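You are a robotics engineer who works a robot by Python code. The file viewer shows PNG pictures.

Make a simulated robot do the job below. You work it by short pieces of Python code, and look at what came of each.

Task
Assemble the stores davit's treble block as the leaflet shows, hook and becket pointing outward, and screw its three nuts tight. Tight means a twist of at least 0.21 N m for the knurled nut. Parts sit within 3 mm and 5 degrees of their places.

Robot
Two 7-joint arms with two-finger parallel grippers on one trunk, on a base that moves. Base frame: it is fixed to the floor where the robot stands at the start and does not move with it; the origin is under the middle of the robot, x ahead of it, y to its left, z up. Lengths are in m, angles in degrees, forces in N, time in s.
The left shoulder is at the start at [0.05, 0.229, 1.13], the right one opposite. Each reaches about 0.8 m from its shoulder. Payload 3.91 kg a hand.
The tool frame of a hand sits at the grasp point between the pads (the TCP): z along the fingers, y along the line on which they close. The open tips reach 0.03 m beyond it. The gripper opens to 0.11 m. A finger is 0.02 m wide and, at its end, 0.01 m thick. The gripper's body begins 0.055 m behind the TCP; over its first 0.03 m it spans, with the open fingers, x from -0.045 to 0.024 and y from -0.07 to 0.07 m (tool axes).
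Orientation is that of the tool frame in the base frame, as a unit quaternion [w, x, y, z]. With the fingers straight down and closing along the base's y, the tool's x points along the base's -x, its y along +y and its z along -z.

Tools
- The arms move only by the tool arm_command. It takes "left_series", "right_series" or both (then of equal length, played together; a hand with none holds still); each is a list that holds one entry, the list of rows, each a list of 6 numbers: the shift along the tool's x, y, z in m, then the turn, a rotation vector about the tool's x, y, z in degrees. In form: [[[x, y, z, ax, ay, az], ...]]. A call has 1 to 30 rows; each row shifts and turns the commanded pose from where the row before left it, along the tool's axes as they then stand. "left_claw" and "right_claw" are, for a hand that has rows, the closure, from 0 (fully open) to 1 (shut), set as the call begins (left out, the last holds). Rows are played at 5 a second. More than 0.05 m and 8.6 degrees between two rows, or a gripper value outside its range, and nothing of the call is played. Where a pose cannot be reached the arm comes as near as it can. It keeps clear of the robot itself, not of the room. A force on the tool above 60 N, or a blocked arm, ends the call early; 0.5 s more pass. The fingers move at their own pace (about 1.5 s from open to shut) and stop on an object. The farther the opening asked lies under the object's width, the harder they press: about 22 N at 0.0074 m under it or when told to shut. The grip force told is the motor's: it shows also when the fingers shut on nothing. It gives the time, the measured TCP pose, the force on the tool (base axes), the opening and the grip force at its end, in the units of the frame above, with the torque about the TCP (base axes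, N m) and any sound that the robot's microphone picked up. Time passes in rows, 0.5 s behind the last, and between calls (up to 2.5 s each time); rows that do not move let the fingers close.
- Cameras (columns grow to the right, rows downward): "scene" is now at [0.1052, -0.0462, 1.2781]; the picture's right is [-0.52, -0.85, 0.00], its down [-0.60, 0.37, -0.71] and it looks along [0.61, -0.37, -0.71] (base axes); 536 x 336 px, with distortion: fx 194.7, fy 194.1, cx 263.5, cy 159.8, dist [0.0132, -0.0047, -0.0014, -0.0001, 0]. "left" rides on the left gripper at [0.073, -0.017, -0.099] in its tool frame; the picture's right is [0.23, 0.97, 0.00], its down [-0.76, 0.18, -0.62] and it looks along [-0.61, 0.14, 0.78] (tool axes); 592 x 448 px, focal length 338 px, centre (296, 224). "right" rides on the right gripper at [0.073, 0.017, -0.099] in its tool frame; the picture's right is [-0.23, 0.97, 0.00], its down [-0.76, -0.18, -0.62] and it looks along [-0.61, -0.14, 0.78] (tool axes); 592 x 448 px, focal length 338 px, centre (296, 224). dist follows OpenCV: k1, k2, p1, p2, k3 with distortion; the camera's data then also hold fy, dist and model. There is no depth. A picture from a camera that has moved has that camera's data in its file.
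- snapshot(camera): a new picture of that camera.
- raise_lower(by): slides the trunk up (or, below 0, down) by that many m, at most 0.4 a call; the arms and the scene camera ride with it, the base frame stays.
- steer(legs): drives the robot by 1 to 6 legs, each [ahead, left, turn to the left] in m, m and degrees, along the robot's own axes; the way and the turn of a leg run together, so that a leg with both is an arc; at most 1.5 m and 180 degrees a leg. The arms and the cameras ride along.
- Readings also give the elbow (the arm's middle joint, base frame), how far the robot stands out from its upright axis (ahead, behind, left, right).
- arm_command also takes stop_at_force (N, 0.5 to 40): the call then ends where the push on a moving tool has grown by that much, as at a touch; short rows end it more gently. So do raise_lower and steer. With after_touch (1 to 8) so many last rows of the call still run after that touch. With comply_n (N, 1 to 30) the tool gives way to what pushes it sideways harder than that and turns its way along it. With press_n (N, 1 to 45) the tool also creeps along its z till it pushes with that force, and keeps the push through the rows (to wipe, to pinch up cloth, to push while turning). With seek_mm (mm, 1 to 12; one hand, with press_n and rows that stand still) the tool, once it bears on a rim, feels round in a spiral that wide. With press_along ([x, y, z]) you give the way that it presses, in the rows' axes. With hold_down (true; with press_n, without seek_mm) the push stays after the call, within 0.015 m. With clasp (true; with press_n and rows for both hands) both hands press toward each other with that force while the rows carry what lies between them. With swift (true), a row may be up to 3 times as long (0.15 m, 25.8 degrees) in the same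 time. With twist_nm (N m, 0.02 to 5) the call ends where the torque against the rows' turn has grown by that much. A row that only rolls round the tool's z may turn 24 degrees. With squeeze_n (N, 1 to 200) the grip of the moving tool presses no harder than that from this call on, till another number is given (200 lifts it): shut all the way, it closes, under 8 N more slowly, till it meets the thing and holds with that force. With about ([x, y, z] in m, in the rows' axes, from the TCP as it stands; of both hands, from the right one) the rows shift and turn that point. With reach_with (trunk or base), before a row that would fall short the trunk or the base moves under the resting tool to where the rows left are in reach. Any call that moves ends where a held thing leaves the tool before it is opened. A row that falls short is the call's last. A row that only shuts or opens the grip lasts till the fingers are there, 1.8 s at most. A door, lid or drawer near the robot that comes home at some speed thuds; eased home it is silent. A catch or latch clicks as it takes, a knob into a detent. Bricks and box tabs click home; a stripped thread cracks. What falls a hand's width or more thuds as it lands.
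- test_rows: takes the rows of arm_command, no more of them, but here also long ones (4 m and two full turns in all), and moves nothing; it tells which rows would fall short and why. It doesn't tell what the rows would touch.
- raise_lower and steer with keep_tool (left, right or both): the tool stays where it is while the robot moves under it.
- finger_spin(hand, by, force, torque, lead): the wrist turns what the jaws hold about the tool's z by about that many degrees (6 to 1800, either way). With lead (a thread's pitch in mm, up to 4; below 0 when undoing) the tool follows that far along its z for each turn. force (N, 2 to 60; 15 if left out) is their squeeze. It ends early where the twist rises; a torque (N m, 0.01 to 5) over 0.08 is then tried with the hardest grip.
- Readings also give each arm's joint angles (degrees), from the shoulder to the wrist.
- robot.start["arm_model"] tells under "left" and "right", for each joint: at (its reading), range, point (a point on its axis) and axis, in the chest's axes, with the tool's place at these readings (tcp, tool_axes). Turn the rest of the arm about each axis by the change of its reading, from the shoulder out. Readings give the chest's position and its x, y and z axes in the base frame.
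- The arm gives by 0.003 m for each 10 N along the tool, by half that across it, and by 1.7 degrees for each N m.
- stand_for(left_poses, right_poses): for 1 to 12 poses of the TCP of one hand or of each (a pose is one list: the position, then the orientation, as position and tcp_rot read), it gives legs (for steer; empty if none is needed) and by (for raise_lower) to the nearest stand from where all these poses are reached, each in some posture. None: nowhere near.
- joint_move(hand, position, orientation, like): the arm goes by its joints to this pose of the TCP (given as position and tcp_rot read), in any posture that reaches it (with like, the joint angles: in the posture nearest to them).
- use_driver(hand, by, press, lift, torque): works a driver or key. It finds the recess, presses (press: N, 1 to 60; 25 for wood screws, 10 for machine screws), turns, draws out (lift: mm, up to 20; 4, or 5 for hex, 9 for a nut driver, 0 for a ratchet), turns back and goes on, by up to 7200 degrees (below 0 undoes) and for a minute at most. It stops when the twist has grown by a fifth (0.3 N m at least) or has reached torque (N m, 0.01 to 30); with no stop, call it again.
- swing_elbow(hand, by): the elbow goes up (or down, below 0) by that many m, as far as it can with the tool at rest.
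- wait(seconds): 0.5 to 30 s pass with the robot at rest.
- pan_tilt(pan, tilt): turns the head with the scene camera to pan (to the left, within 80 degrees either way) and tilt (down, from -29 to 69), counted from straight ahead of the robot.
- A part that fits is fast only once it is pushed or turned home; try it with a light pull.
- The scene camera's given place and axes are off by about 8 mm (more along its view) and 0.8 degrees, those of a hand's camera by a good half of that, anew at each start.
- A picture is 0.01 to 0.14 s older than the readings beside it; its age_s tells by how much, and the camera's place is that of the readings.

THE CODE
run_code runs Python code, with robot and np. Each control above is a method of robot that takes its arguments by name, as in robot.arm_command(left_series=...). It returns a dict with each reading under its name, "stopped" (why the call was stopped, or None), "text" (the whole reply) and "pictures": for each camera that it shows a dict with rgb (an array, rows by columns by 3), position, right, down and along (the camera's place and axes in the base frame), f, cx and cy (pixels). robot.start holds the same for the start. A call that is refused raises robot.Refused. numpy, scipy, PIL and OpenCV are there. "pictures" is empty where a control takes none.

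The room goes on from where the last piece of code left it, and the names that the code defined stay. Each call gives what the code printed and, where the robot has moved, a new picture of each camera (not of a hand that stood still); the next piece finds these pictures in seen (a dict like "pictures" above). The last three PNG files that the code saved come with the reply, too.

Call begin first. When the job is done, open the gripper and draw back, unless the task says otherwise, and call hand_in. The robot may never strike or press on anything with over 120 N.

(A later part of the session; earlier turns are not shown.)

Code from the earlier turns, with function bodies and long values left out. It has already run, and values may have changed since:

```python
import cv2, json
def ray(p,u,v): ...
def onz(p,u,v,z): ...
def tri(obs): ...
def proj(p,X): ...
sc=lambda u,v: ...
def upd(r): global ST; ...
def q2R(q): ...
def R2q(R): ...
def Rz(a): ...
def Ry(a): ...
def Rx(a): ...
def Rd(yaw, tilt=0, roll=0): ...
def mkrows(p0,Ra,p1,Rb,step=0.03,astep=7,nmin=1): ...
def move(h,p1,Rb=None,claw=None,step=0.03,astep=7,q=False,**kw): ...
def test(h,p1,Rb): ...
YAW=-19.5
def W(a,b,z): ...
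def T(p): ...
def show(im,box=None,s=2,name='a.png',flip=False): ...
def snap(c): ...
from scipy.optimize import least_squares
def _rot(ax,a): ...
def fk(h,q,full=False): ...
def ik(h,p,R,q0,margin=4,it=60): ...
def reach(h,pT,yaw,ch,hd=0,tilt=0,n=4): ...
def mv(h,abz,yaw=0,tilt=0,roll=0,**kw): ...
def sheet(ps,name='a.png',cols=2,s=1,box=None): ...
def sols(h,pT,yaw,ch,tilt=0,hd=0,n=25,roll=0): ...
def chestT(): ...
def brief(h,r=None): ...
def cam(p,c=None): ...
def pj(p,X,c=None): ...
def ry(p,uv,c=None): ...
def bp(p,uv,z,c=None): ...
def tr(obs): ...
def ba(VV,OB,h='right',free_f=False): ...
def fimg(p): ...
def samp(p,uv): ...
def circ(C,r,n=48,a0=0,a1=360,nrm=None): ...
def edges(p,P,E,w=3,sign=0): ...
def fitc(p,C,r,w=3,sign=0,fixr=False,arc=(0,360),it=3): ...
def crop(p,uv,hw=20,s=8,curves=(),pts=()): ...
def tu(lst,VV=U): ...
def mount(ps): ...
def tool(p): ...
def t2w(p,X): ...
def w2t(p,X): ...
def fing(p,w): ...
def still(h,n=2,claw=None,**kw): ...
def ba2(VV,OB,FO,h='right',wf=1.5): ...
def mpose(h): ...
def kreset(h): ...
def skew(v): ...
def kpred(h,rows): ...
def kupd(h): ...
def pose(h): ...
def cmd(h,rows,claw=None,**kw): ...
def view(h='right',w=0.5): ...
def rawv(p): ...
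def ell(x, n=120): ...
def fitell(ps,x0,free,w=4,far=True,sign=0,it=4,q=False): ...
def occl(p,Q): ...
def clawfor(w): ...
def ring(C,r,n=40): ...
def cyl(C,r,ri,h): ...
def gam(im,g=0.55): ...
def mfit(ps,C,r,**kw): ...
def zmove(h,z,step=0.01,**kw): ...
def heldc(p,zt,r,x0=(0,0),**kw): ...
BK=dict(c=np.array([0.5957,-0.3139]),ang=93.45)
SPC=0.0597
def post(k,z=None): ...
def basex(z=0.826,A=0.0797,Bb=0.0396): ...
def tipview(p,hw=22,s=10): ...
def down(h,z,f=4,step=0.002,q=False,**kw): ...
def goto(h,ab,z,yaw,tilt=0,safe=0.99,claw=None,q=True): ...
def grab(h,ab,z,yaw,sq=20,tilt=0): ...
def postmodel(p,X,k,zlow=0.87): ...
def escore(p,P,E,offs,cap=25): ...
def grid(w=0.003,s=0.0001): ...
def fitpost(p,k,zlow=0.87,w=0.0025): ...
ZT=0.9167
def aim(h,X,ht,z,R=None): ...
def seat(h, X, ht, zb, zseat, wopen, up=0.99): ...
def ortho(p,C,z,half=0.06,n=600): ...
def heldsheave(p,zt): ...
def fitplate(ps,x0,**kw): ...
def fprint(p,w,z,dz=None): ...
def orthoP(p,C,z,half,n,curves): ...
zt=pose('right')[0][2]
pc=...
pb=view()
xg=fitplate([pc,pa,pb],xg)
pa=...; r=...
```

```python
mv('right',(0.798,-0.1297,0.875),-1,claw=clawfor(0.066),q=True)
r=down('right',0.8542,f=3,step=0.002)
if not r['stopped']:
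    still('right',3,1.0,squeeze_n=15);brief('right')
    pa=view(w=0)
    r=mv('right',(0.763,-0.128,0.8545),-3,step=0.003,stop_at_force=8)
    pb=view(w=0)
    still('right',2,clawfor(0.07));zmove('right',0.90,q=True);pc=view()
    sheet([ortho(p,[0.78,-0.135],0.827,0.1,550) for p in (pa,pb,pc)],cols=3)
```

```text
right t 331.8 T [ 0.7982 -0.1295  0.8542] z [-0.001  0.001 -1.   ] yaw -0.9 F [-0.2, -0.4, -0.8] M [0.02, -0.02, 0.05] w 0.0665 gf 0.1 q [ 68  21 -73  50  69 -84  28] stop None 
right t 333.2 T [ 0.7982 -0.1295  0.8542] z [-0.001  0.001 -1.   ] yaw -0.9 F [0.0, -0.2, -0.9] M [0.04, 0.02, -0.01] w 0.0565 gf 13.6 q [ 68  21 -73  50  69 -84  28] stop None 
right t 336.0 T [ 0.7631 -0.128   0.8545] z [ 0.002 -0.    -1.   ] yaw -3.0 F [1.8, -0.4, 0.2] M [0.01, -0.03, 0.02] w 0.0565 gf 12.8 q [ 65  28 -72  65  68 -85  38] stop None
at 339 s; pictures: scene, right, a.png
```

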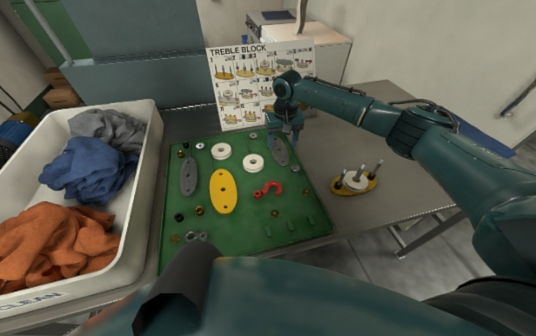

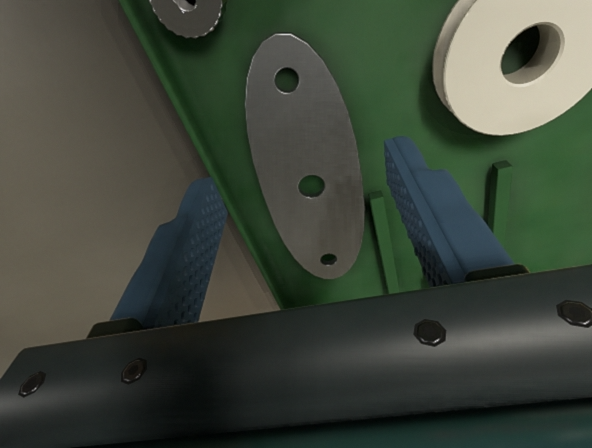

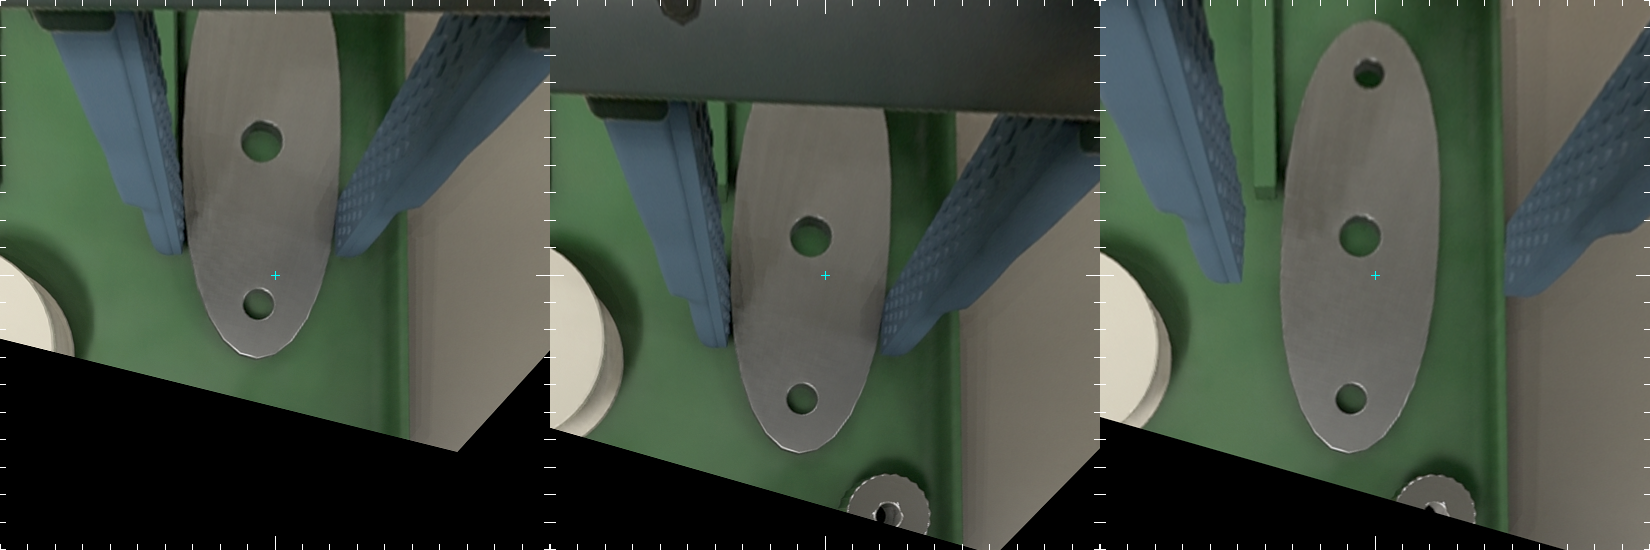

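```python
def plate_holes(p,c,ang,z,w=4,sign=0):
    u=np.array([np.cos(np.radians(ang)),np.sin(np.radians(ang))]);out={}
    for s,r in((-1,.0055),(0,.0074),(1,.0055)):
        o=fitc(p,np.r_[c+s*SPC*u,z],r,w,sign)
        if o and o[2]>0.45: out[s]=o[0];print(' hole',s,o[0],'r %.4f q %.2f'%o[1:])
    return out
H=plate_holes(pc,np.array([0.794,-0.1295]),-3,0.827)
c=H[0][:2];d=H[1]-H[-1];an=np.degrees(np.arctan2(d[1],d[0]));print(c,an)
mv('right',(c[0],c[1],0.875),an,claw=clawfor(0.068),q=True)
r=down('right',0.857,f=3,step=0.003,q=True)
r=down('right',0.851,f=3,step=0.001)
zt=pose('right')[0][2]
if zt<0.856:
    cmd('right',[[0,0,-0.0004,0,0,0]]);still('right',3,1.0,squeeze_n=200);brief('right')
    p1=view(w=0)
    zmove('right',0.865,step=0.003);zmove('right',0.92);p2=view()
    sheet([p1,p2],s=1.4)
```

```text
hole -1 [ 0.7349 -0.1263  0.827 ] r 0.0056 q 1.00
 hole 0 [ 0.794  -0.1295  0.827 ] r 0.0075 q 1.00
 hole 1 [ 0.8532 -0.1328  0.827 ] r 0.0054 q 0.98
[ 0.794  -0.1295] -3.1848297940678334
right t 343.4 T [ 0.7939 -0.1295  0.8541] z [-0.  0. -1.] yaw -3.2 F [-0.7, -0.8, 0.0] M [-0.02, -0.02, -0.01] w 0.0686 gf 0.1 q [ 68  22 -73  53  68 -84  32] stop stopped in row 6 (right hand): the force on the tool changed by as much as was asked; the commanded pose now lies on the row's line, as far along as the tool got 
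right t 344.6 T [ 0.794  -0.1294  0.8542] z [-0.  0. -1.] yaw -3.2 F [0.0, -0.1, 0.3] M [-0.01, -0.01, -0.01] w 0.0576 gf 21.6 q [ 68  22 -73  53  68 -84  32] stop None 
right t 345.7 T [ 0.794  -0.1294  0.8652] z [ 0.  0. -1.] yaw -3.2 F [-0.2, 0.0, -2.3] M [0.0, 0.02, 0.0] w 0.0576 gf 21.9 q [ 68  23 -72  54  69 -85  32] stop None 
right t 347.4 T [ 0.794  -0.1295  0.9201] z [-0.  0. -1.] yaw -3.2 F [0.4, 1.2, -2.7] M [-0.01, 0.02, 0.01] w 0.0576 gf 22.2 q [ 72  25 -70  59  70 -92  34] stop None
at 348 s; pictures: scene, right, a.png
```

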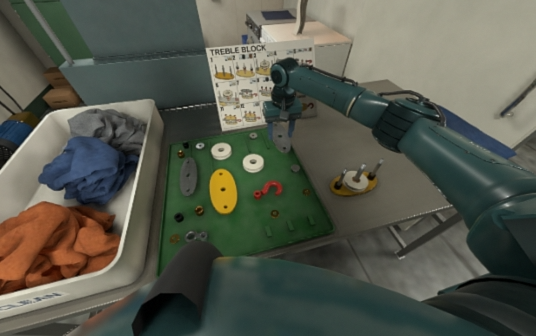

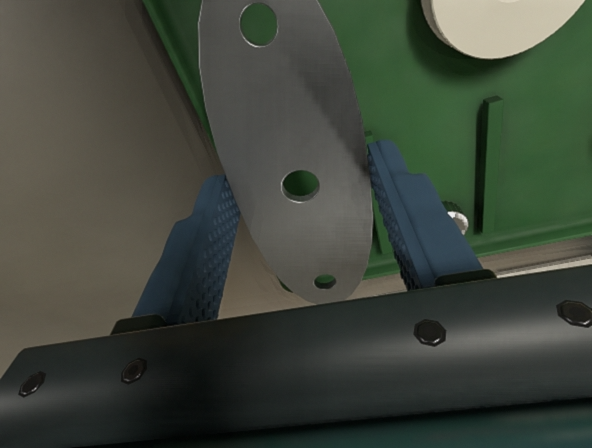

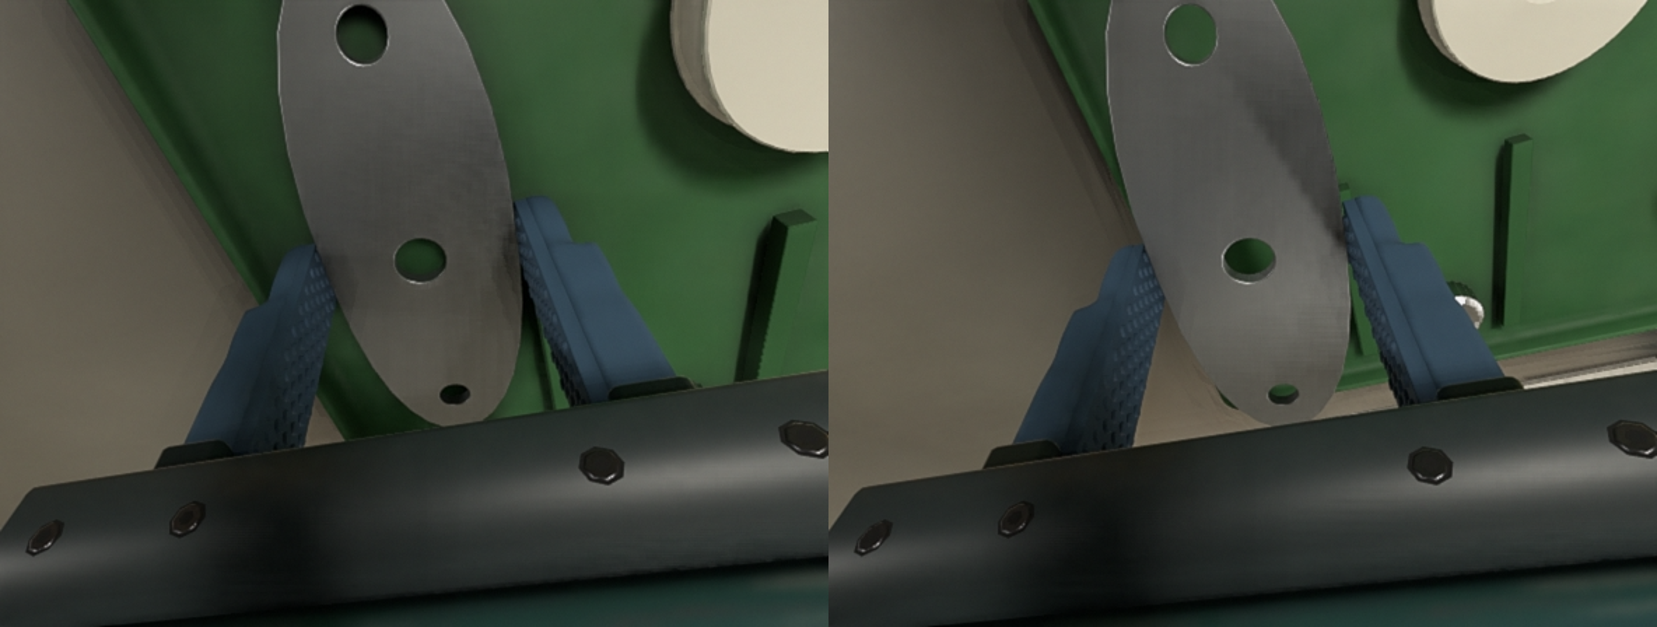

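```python
SPC=0.0595
def heldplate(p,zt,x0=0,w=4,sign=0):
    uv=[]
    for s,r in((1,.0055),(0,.0075),(-1,.0055)):
        o=fitc(p,t2w(p,[x0+s*SPC,0,zt]),r,w,sign);uv.append(pj(p,o[0]));print('  ',np.round(w2t(p,o[0])*1000,2),'r %.2f q %.2f'%(o[1]*1000,o[2]))
    def pts(x): u=np.array([1,x[3],x[4]]);u/=np.linalg.norm(u);return x[:3]+np.outer([1,0,-1],u)*SPC
    s=least_squares(lambda x:np.r_[(pj(p,t2w(p,pts(x)))-uv).ravel(),(x[2]-zt)*200],[x0,0,zt,0,0],x_scale=1e-3)
    print('plate in tool',np.round(s.x[:3]*1000,2),'yaw,pitch',np.round(np.degrees(s.x[3:]),2),'res',np.round(s.fun,2));return pts(s.x)
heldplate(p1,0.0265);HP=heldplate(p2,0.0265)
goto('right',post('C')[:2]+[0.05,0.0],1.0,BK['ang'],safe=1.0);ha=view()
mv('right',(*(post('C')[:2]+[0.045,0.06]),1.0),BK['ang'],q=True);hb=view()
ims=[]
for p,k in((ha,'R'),(ha,'C'),(hb,'C'),(hb,'L')):
    X,im=fitpost(p,k);print(k,X,post(k));ims.append(im)
sheet(ims,cols=4);sheet([ha,hb],'b.png')
```

```text
[57.93 -0.03 26.5 ] r 5.66 q 1.00
   [-1.18 -0.11 26.5 ] r 7.55 q 1.00
   [-60.23  -0.31  26.5 ] r 5.50 q 1.00
plate in tool [-1.62 -0.24 27.21] yaw,pitch [ 0.14 -0.11] res [ 0.03 -0.02 -0.08  0.06  0.05 -0.02  0.14]
   [58.01  0.06 26.5 ] r 5.75 q 1.00
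   [-1.23  0.09 26.5 ] r 7.59 q 1.00
   [-60.16  -0.26  26.5 ] r 5.56 q 1.00
plate in tool [-1.49 -0.08 26.9 ] yaw,pitch [ 0.17 -0.35] res [ 0.1  -0.04 -0.28  0.09  0.18 -0.05  0.08]
R [ 0.6005 -0.374   0.9167] [ 0.5993 -0.3733  0.9167]
C [ 0.5953 -0.3132  0.9167] [ 0.5957 -0.3139  0.9167]
C [ 0.5969 -0.3116  0.9167] [ 0.5957 -0.3139  0.9167]
L [ 0.5918 -0.2525  0.9167] [ 0.5921 -0.2545  0.9167]
at 354 s; pictures: scene, right, a.png, b.png
```

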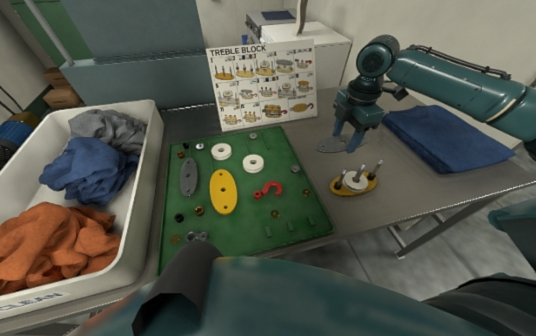

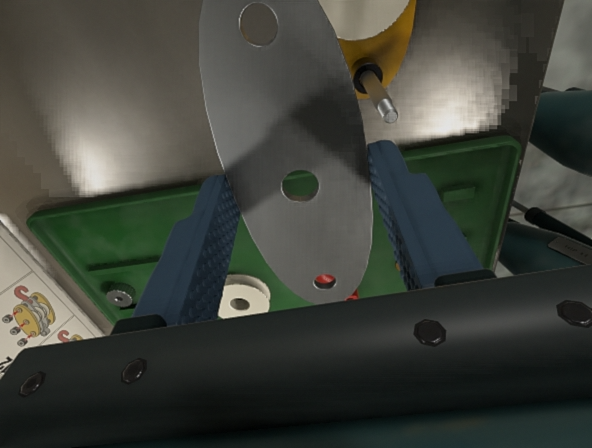

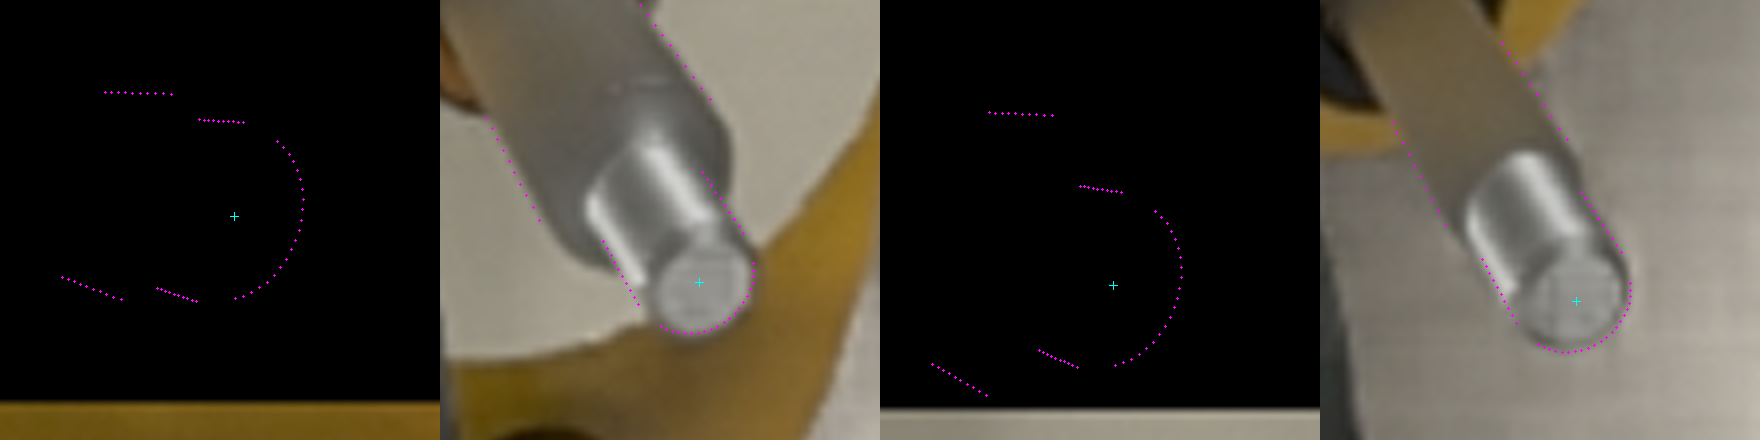

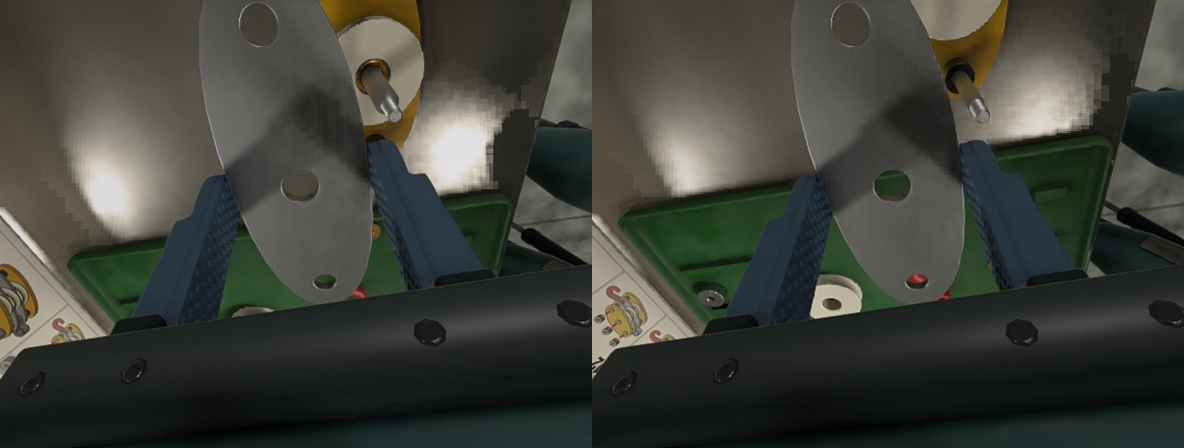

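```python
BK['c']=np.array([0.5955,-0.3135]);BK['ang']=93.5
aim('right',post('C'),HP[1],0.99,Rd(YAW+BK['ang']+0.15));aim('right',post('C'),HP[1],0.951)
brief('right');h3=view()
def thru(p,HP,hw=30,s=9): return [gam(crop(p,pj(p,t2w(p,HP[i])),hw,s,[ring(post(k),.0031,24),ring(post(k,ZT-.001),.0039,24)],[post(k)]),.8) for i,k in enumerate('RCL')]
sheet(thru(h3,HP),cols=3)
```

```text
right t 356.8 T [ 0.5955 -0.3148  0.951 ] z [ 0.  0. -1.] yaw 93.6 F [-0.3, -0.1, -2.4] M [0.02, 0.0, 0.02] w 0.0576 gf 21.7 q [ 61  77 -67 110  83 -87 -62] stop None
at 357 s; pictures: scene, right, a.png
```

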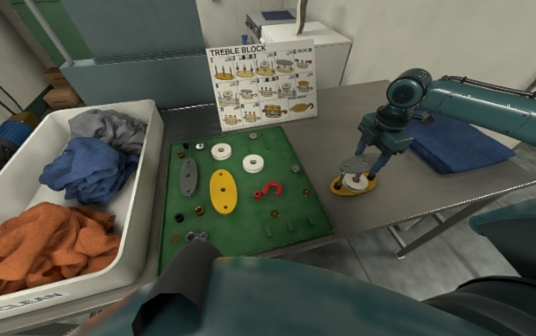

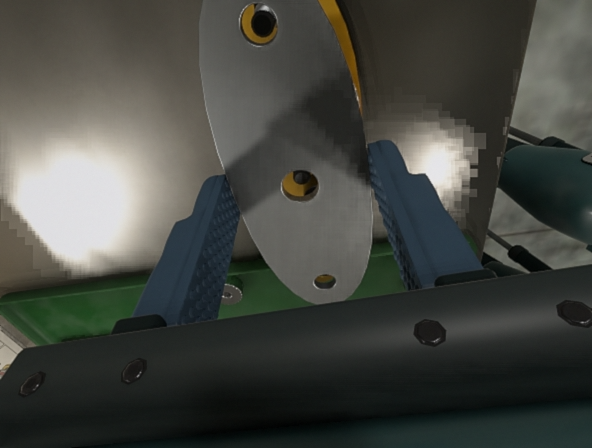

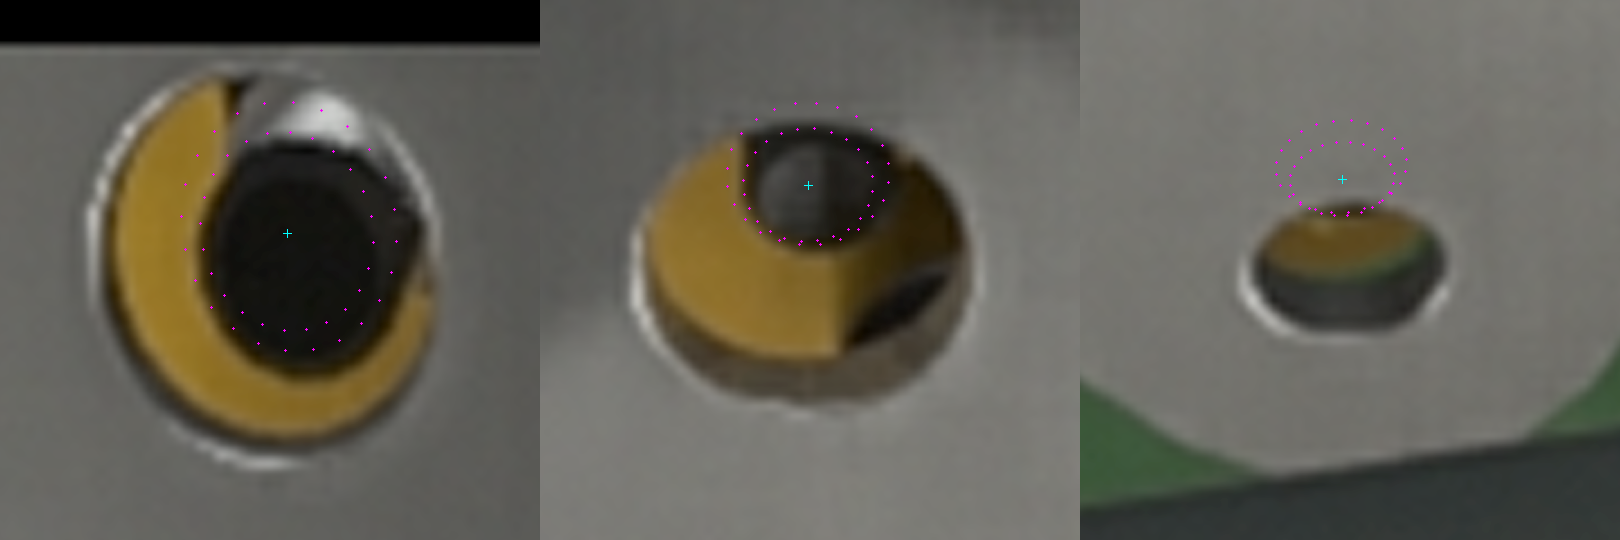

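```python
cmd('right',[[-0.0007,0.0003,0,0,0,0]])
r=down('right',0.938,f=3,step=0.0015);h4=view(w=0)
sheet(thru(h4,HP),cols=3)
if not r['stopped']: r=down('right',0.918,f=4,step=0.0015)
if not r['stopped']: r=down('right',0.879,f=4,step=0.003)
if not r['stopped']: r=down('right',0.870,f=3,step=0.001)
```

```text
right t 359.8 T [ 0.5951 -0.3141  0.9381] z [ 0.  0. -1.] yaw 93.6 F [0.3, -0.4, -2.6] M [0.0, 0.01, -0.01] w 0.0576 gf 22.1 q [ 60  77 -68 110  82 -86 -61] stop None 
right t 362.9 T [ 0.5951 -0.3141  0.918 ] z [ 0.  0. -1.] yaw 93.6 F [-0.3, 0.2, -2.9] M [0.03, -0.05, -0.01] w 0.0576 gf 22.2 q [ 58  76 -69 109  80 -83 -62] stop None 
right t 365.9 T [ 0.5951 -0.3141  0.8791] z [ 0.  0. -1.] yaw 93.7 F [0.3, -0.4, -2.6] M [-0.04, 0.0, 0.02] w 0.0576 gf 22.5 q [ 60  75 -76 106  78 -77 -62] stop None 
right t 367.9 T [ 0.5951 -0.3141  0.8752] z [ 0.  0. -1.] yaw 93.7 F [-0.3, -0.5, -2.5] M [0.02, 0.03, 0.03] w 0.0576 gf 22.2 q [ 59  75 -77 106  78 -76 -62] stop stopped in row 8 (right hand): the force on the tool changed by as much as was asked; the commanded pose now lies on the row's line, as far along as the tool got
at 368 s; pictures: scene, right, a.png
```

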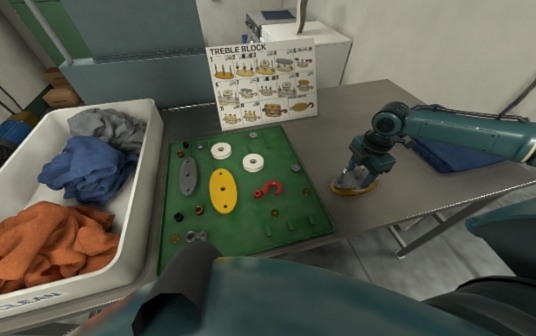

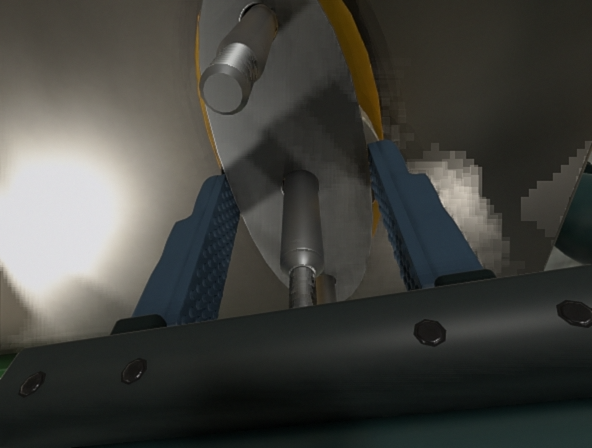

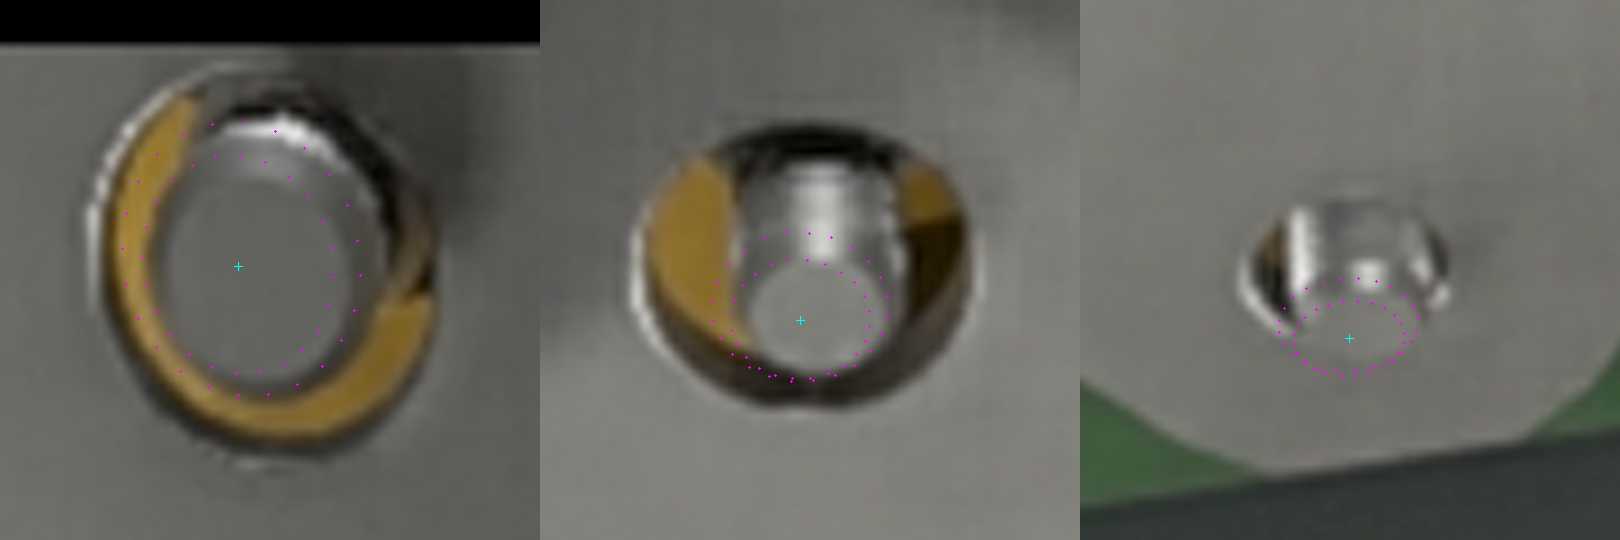

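```python
still('right',2,clawfor(0.08));zmove('right',0.99,step=0.015,q=True);pc=view();show(pc,name='b.png',s=1.5)
for k in 'C': print(fitpost(pc,k)[0])
mv('right',(0.78,-0.27,1.0),0,25,claw=0,q=True)
r=mv('right',(0.86,-0.27,0.945),0,35);LP=view()
show(LP,(120,0,480,260),4,flip=True)
```

```text
[ 0.5953 -0.314   0.9167]
right t 376.0 T [ 0.86   -0.2701  0.9449] z [ 0.574 -0.    -0.819] yaw -0.0 F [0.1, -0.4, 0.3] M [-0.04, -0.03, 0.01] w 0.1096 gf 0.0 q [ 67  45 -67  71  58 -59  26] stop None
at 376 s; pictures: scene, right, b.png, a.png
```

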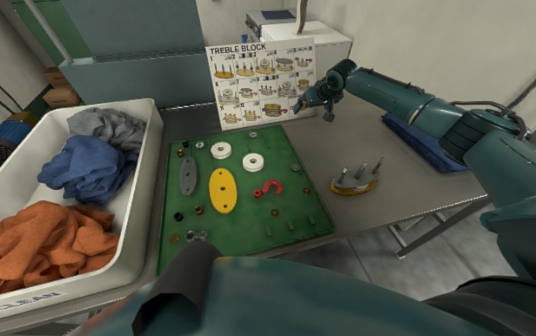

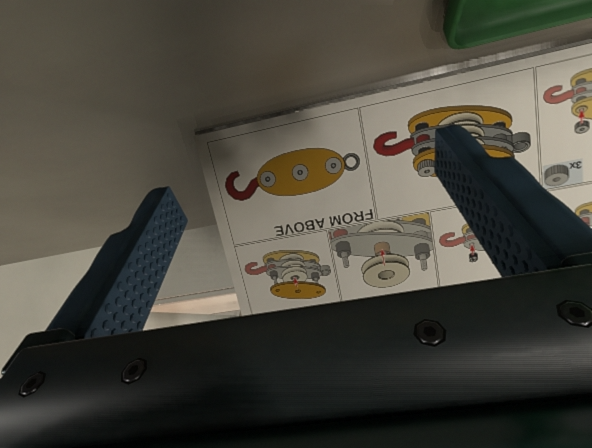

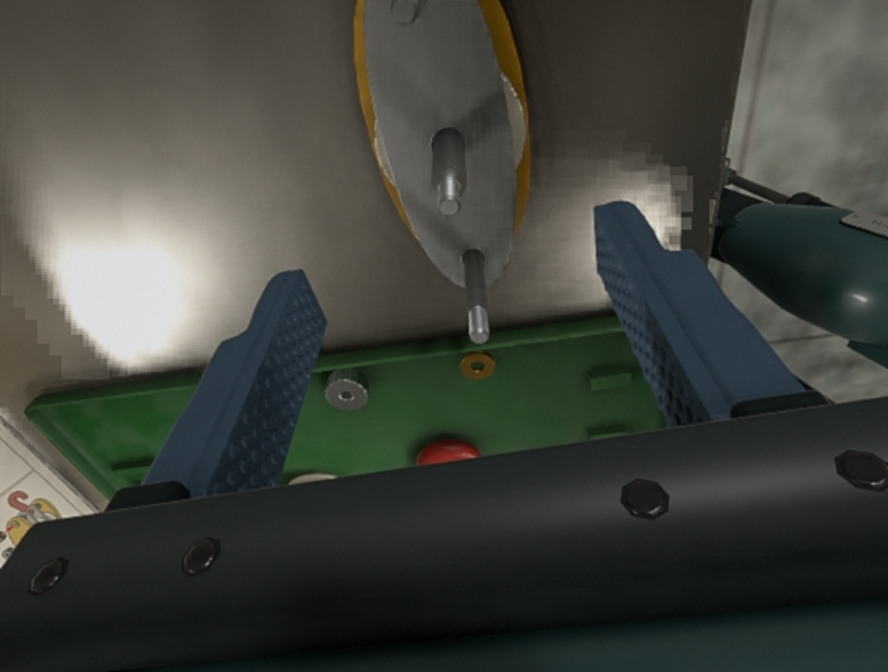

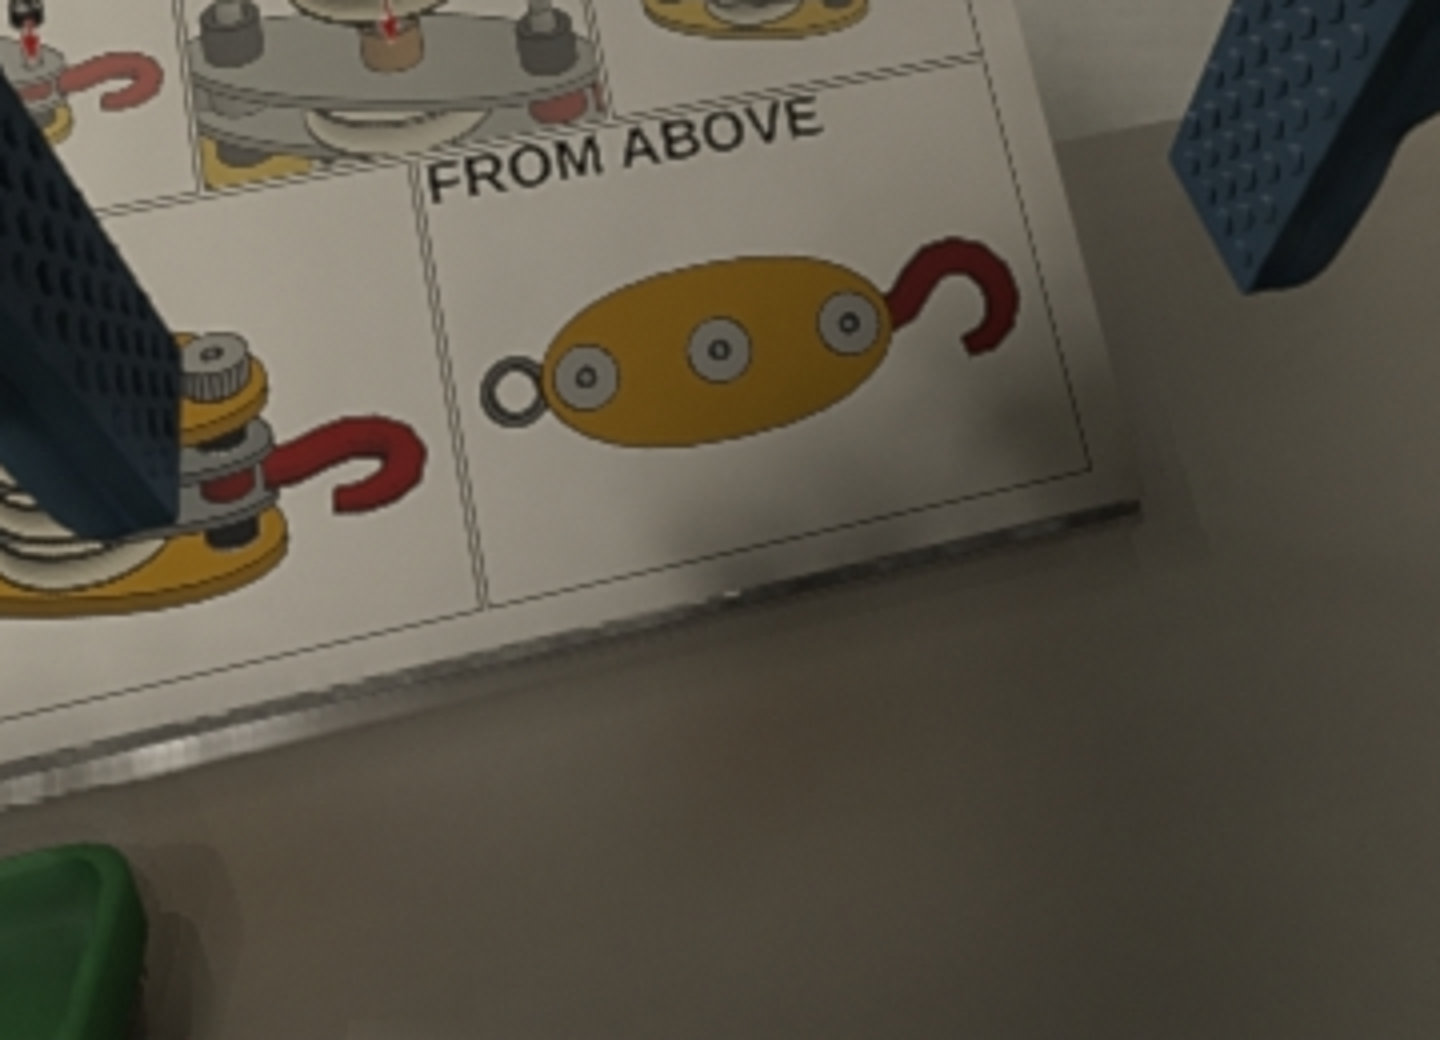

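```python
cs=np.array([(420,168),(982,60),(1090,468),(489,606)],float);uv=np.c_[480-(cs[:,0]+.5)/4-.5,260-(cs[:,1]+.5)/4-.5]
o,d=ry(LP,uv)
e1=np.cross(np.cross(d[0],d[1]),np.cross(d[3],d[2]));e2=np.cross(np.cross(d[0],d[3]),np.cross(d[1],d[2]));e1/=np.linalg.norm(e1);e2/=np.linalg.norm(e2);print(e1,e2,e1@e2)
n=np.cross(e1,e2)
nu=np.array([(586,377),(719,350),(849,323)],float);nuv=np.c_[480-(nu[:,0]+.5)/4-.5,260-(nu[:,1]+.5)/4-.5];dn=ry(LP,nuv)[1];Pn=dn/(dn@n)[:,None]*np.sign(dn[0]@n)
ex=(Pn[2]-Pn[0])/(2*SPC);ey=np.cross(n/np.linalg.norm(n),ex);ey*=np.sign(ey[2])
S_=6000;gx,gy=np.meshgrid(np.arange(-0.12,0.15,1/S_),np.arange(0.05,-0.05,-1/S_))
uvm=pj(LP,o+Pn[1]+gx[...,None]*ex+gy[...,None]*ey).astype(np.float32)
LF=gam(cv2.remap(LP['rgb'],uvm[...,0],uvm[...,1],cv2.INTER_CUBIC),.6)
goto('right',(0.62,-0.02),0.93,0,safe=1.0);mv('right',(0.66,-0.04,0.93),0,q=True);HK=[view()]
mv('right',(0.625,-0.02,0.92),90,q=True);HK.append(view())
he,e,rr=mfit(HK,[0.6227,-0.009,0.8405],.0055,w=4);print(he,e,rr)
def hookmap(p,he,ang,z):
    u=np.array([np.cos(np.radians(ang)),np.sin(np.radians(ang)),0]);v=np.cross([0,0,1],u)
    X=np.r_[he[:2],z]+(gx[...,None]-SPC)*u+gy[...,None]*v;m=pj(p,X).astype(np.float32);return gam(cv2.remap(p['rgb'],m[...,0],m[...,1],cv2.INTER_CUBIC),.7)
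def red(im): im=im.astype(float);return (im[...,0]>1.35*im[...,1])&(im[...,1]<1.15*im[...,2]+12)&(gx>0.085)
best=[]
for p in HK:
    sc_=[(np.sum(red(LF)&red(m))/np.sum(red(LF)|red(m)),a) for a in np.arange(-100,-70,0.5) for m in [hookmap(p,he,a,0.8325)]];best.append(max(sc_));print(max(sc_))
A=LF.copy();A[300]=255;Bm=hookmap(HK[0],he,best[0][1],0.8325).copy();Bm[300]=255
cn,_=cv2.findContours(red(LF).astype(np.uint8),cv2.RETR_LIST,cv2.CHAIN_APPROX_NONE);cv2.drawContours(Bm,cn,-1,(255,255,0),1)
show(np.vstack([A,Bm]),s=1)
```

```text
[ 0.0237  0.9994 -0.0233] [-0.5213 -0.0003 -0.8533] 0.007276506176036944
[ 0.6231 -0.0097  0.8412] [0.1 0.1] 0.005468124485745391
(np.float64(0.8292029224951353), np.float64(-78.5))
(np.float64(0.8194993665297348), np.float64(-77.5))
at 386 s; pictures: scene, right, a.png
```

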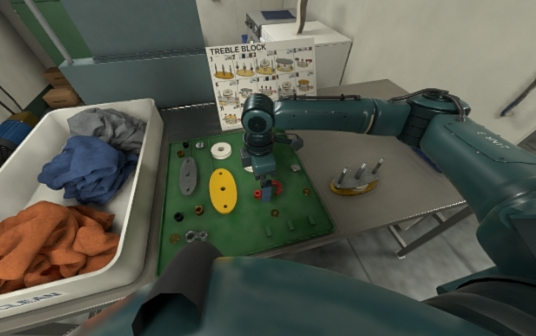

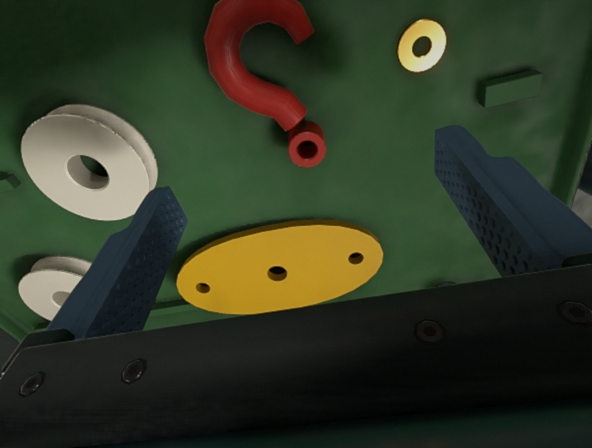

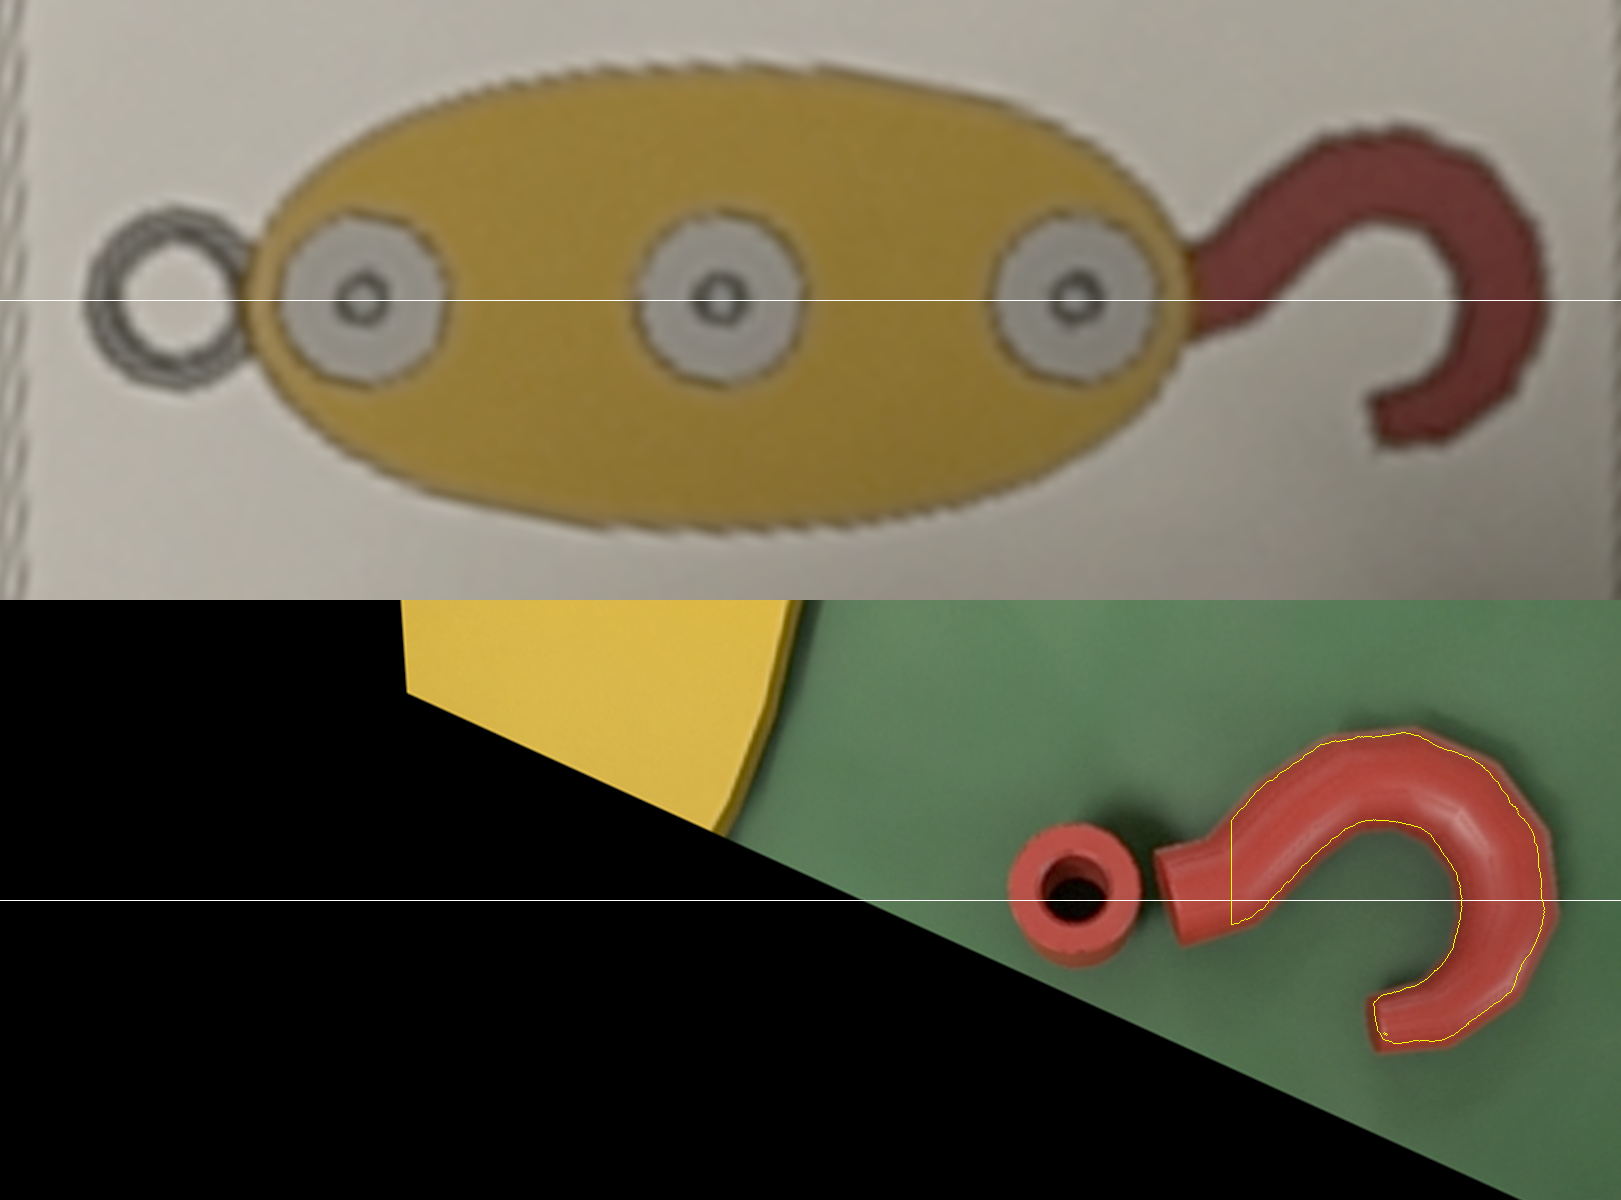

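```python
HANG=-78.3
goto('right',(0.535,0.15),0.91,10,safe=0.94,claw=clawfor(0.04));pa=view()
mv('right',(0.537,0.15,0.895),80,q=True);pb=view()
bS,e,rr=mfit([pa,pb],[0.5373,0.1484,0.8405],.0056,w=3);print(bS,e,rr)
bB=[fitc(p,[0.5427,0.1801,0.8405],.015,3,arc=a) for p,a in((pa,(-70,130)),(pb,(-20,180)))];print(bB)
sheet([orthoP(p,[0.54,0.163],0.8405,0.04,700,[ring(bS,.0055),ring(bS,.0105),ring(bB[0][0],.015)]) for p in (pa,pb)])
```

```text
[0.5381 0.1504 0.841 ] [0.2 0.2] 0.005375195707762153
[(array([0.543 , 0.1807, 0.8405]), np.float64(0.014671268623707776), 0.671875), (array([0.5428, 0.1802, 0.8405]), np.float64(0.014536835597020127), 1.0)]
at 394 s; pictures: scene, right, a.png
```

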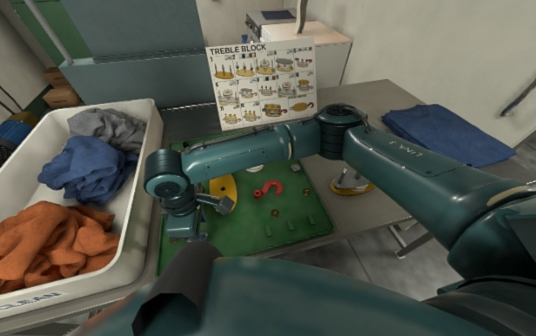

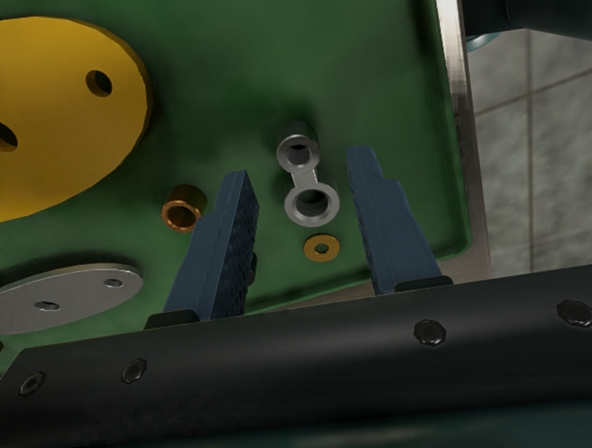

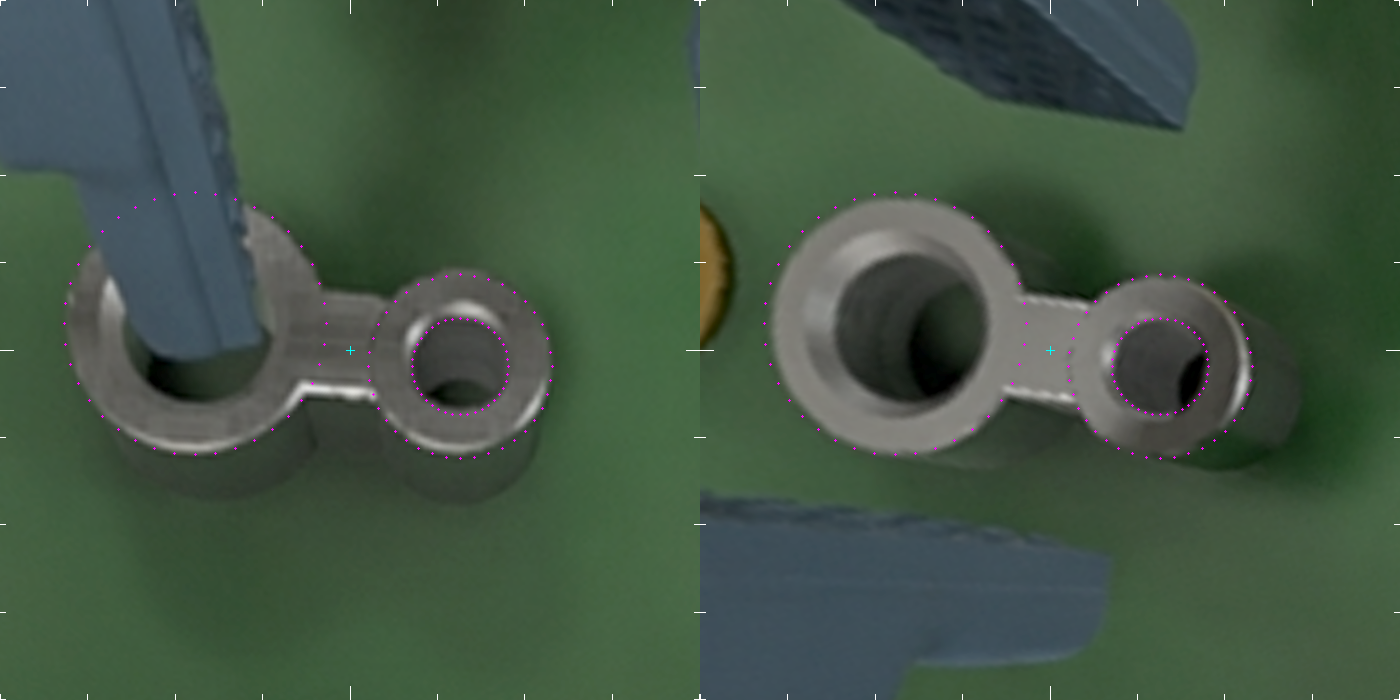

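```python
ok=grab('right',(0.5381,0.1503),0.856,81.1,sq=200)
if ok:
    p1=view(w=0);zmove('right',0.90);p2=view()
    for p in(p1,p2): print(heldc(p,0.0153,.0055),heldc(p,0.0153,.0145,x0=(-0.0304,0),arc=(0,160)))
    sheet([gam(crop(p,pj(p,t2w(p,[-0.012,0,.02])),70,5,cyl(t2w(p,[0,0,.0153]),.0102,.0055,.016)+[ring(t2w(p,[-.0304,0,.0153]),.0145)])) for p in (p1,p2)])
```

```text
right t 397.2 T [0.5381 0.1506 0.8561] z [-0.001  0.    -1.   ] yaw 81.1 F [-0.6, -0.1, 1.4] M [-0.02, -0.02, 0.0] w 0.0205 gf 21.7 q [ 70   2 -96  94  70 -85  13] stop None 
right t 398.6 T [0.5379 0.1507 0.9001] z [-0.001  0.    -1.   ] yaw 81.1 F [-0.5, -0.3, -2.0] M [0.0, 0.0, 0.03] w 0.0205 gf 22.1 q [ 74   2 -92  97  74 -89  14] stop None 
(array([ 0.0007, -0.0001,  0.0153]), np.float64(0.005390297357038837), 0.703125) (array([-0.0291, -0.0001,  0.0153]), np.float64(0.014317481412015507), 0.703125)
(array([ 0.0008, -0.    ,  0.0153]), np.float64(0.005388346152962512), 0.796875) (array([-0.0295, -0.0002,  0.0153]), np.float64(0.013996478108490229), 0.71875)
at 399 s; pictures: scene, right, a.png
```

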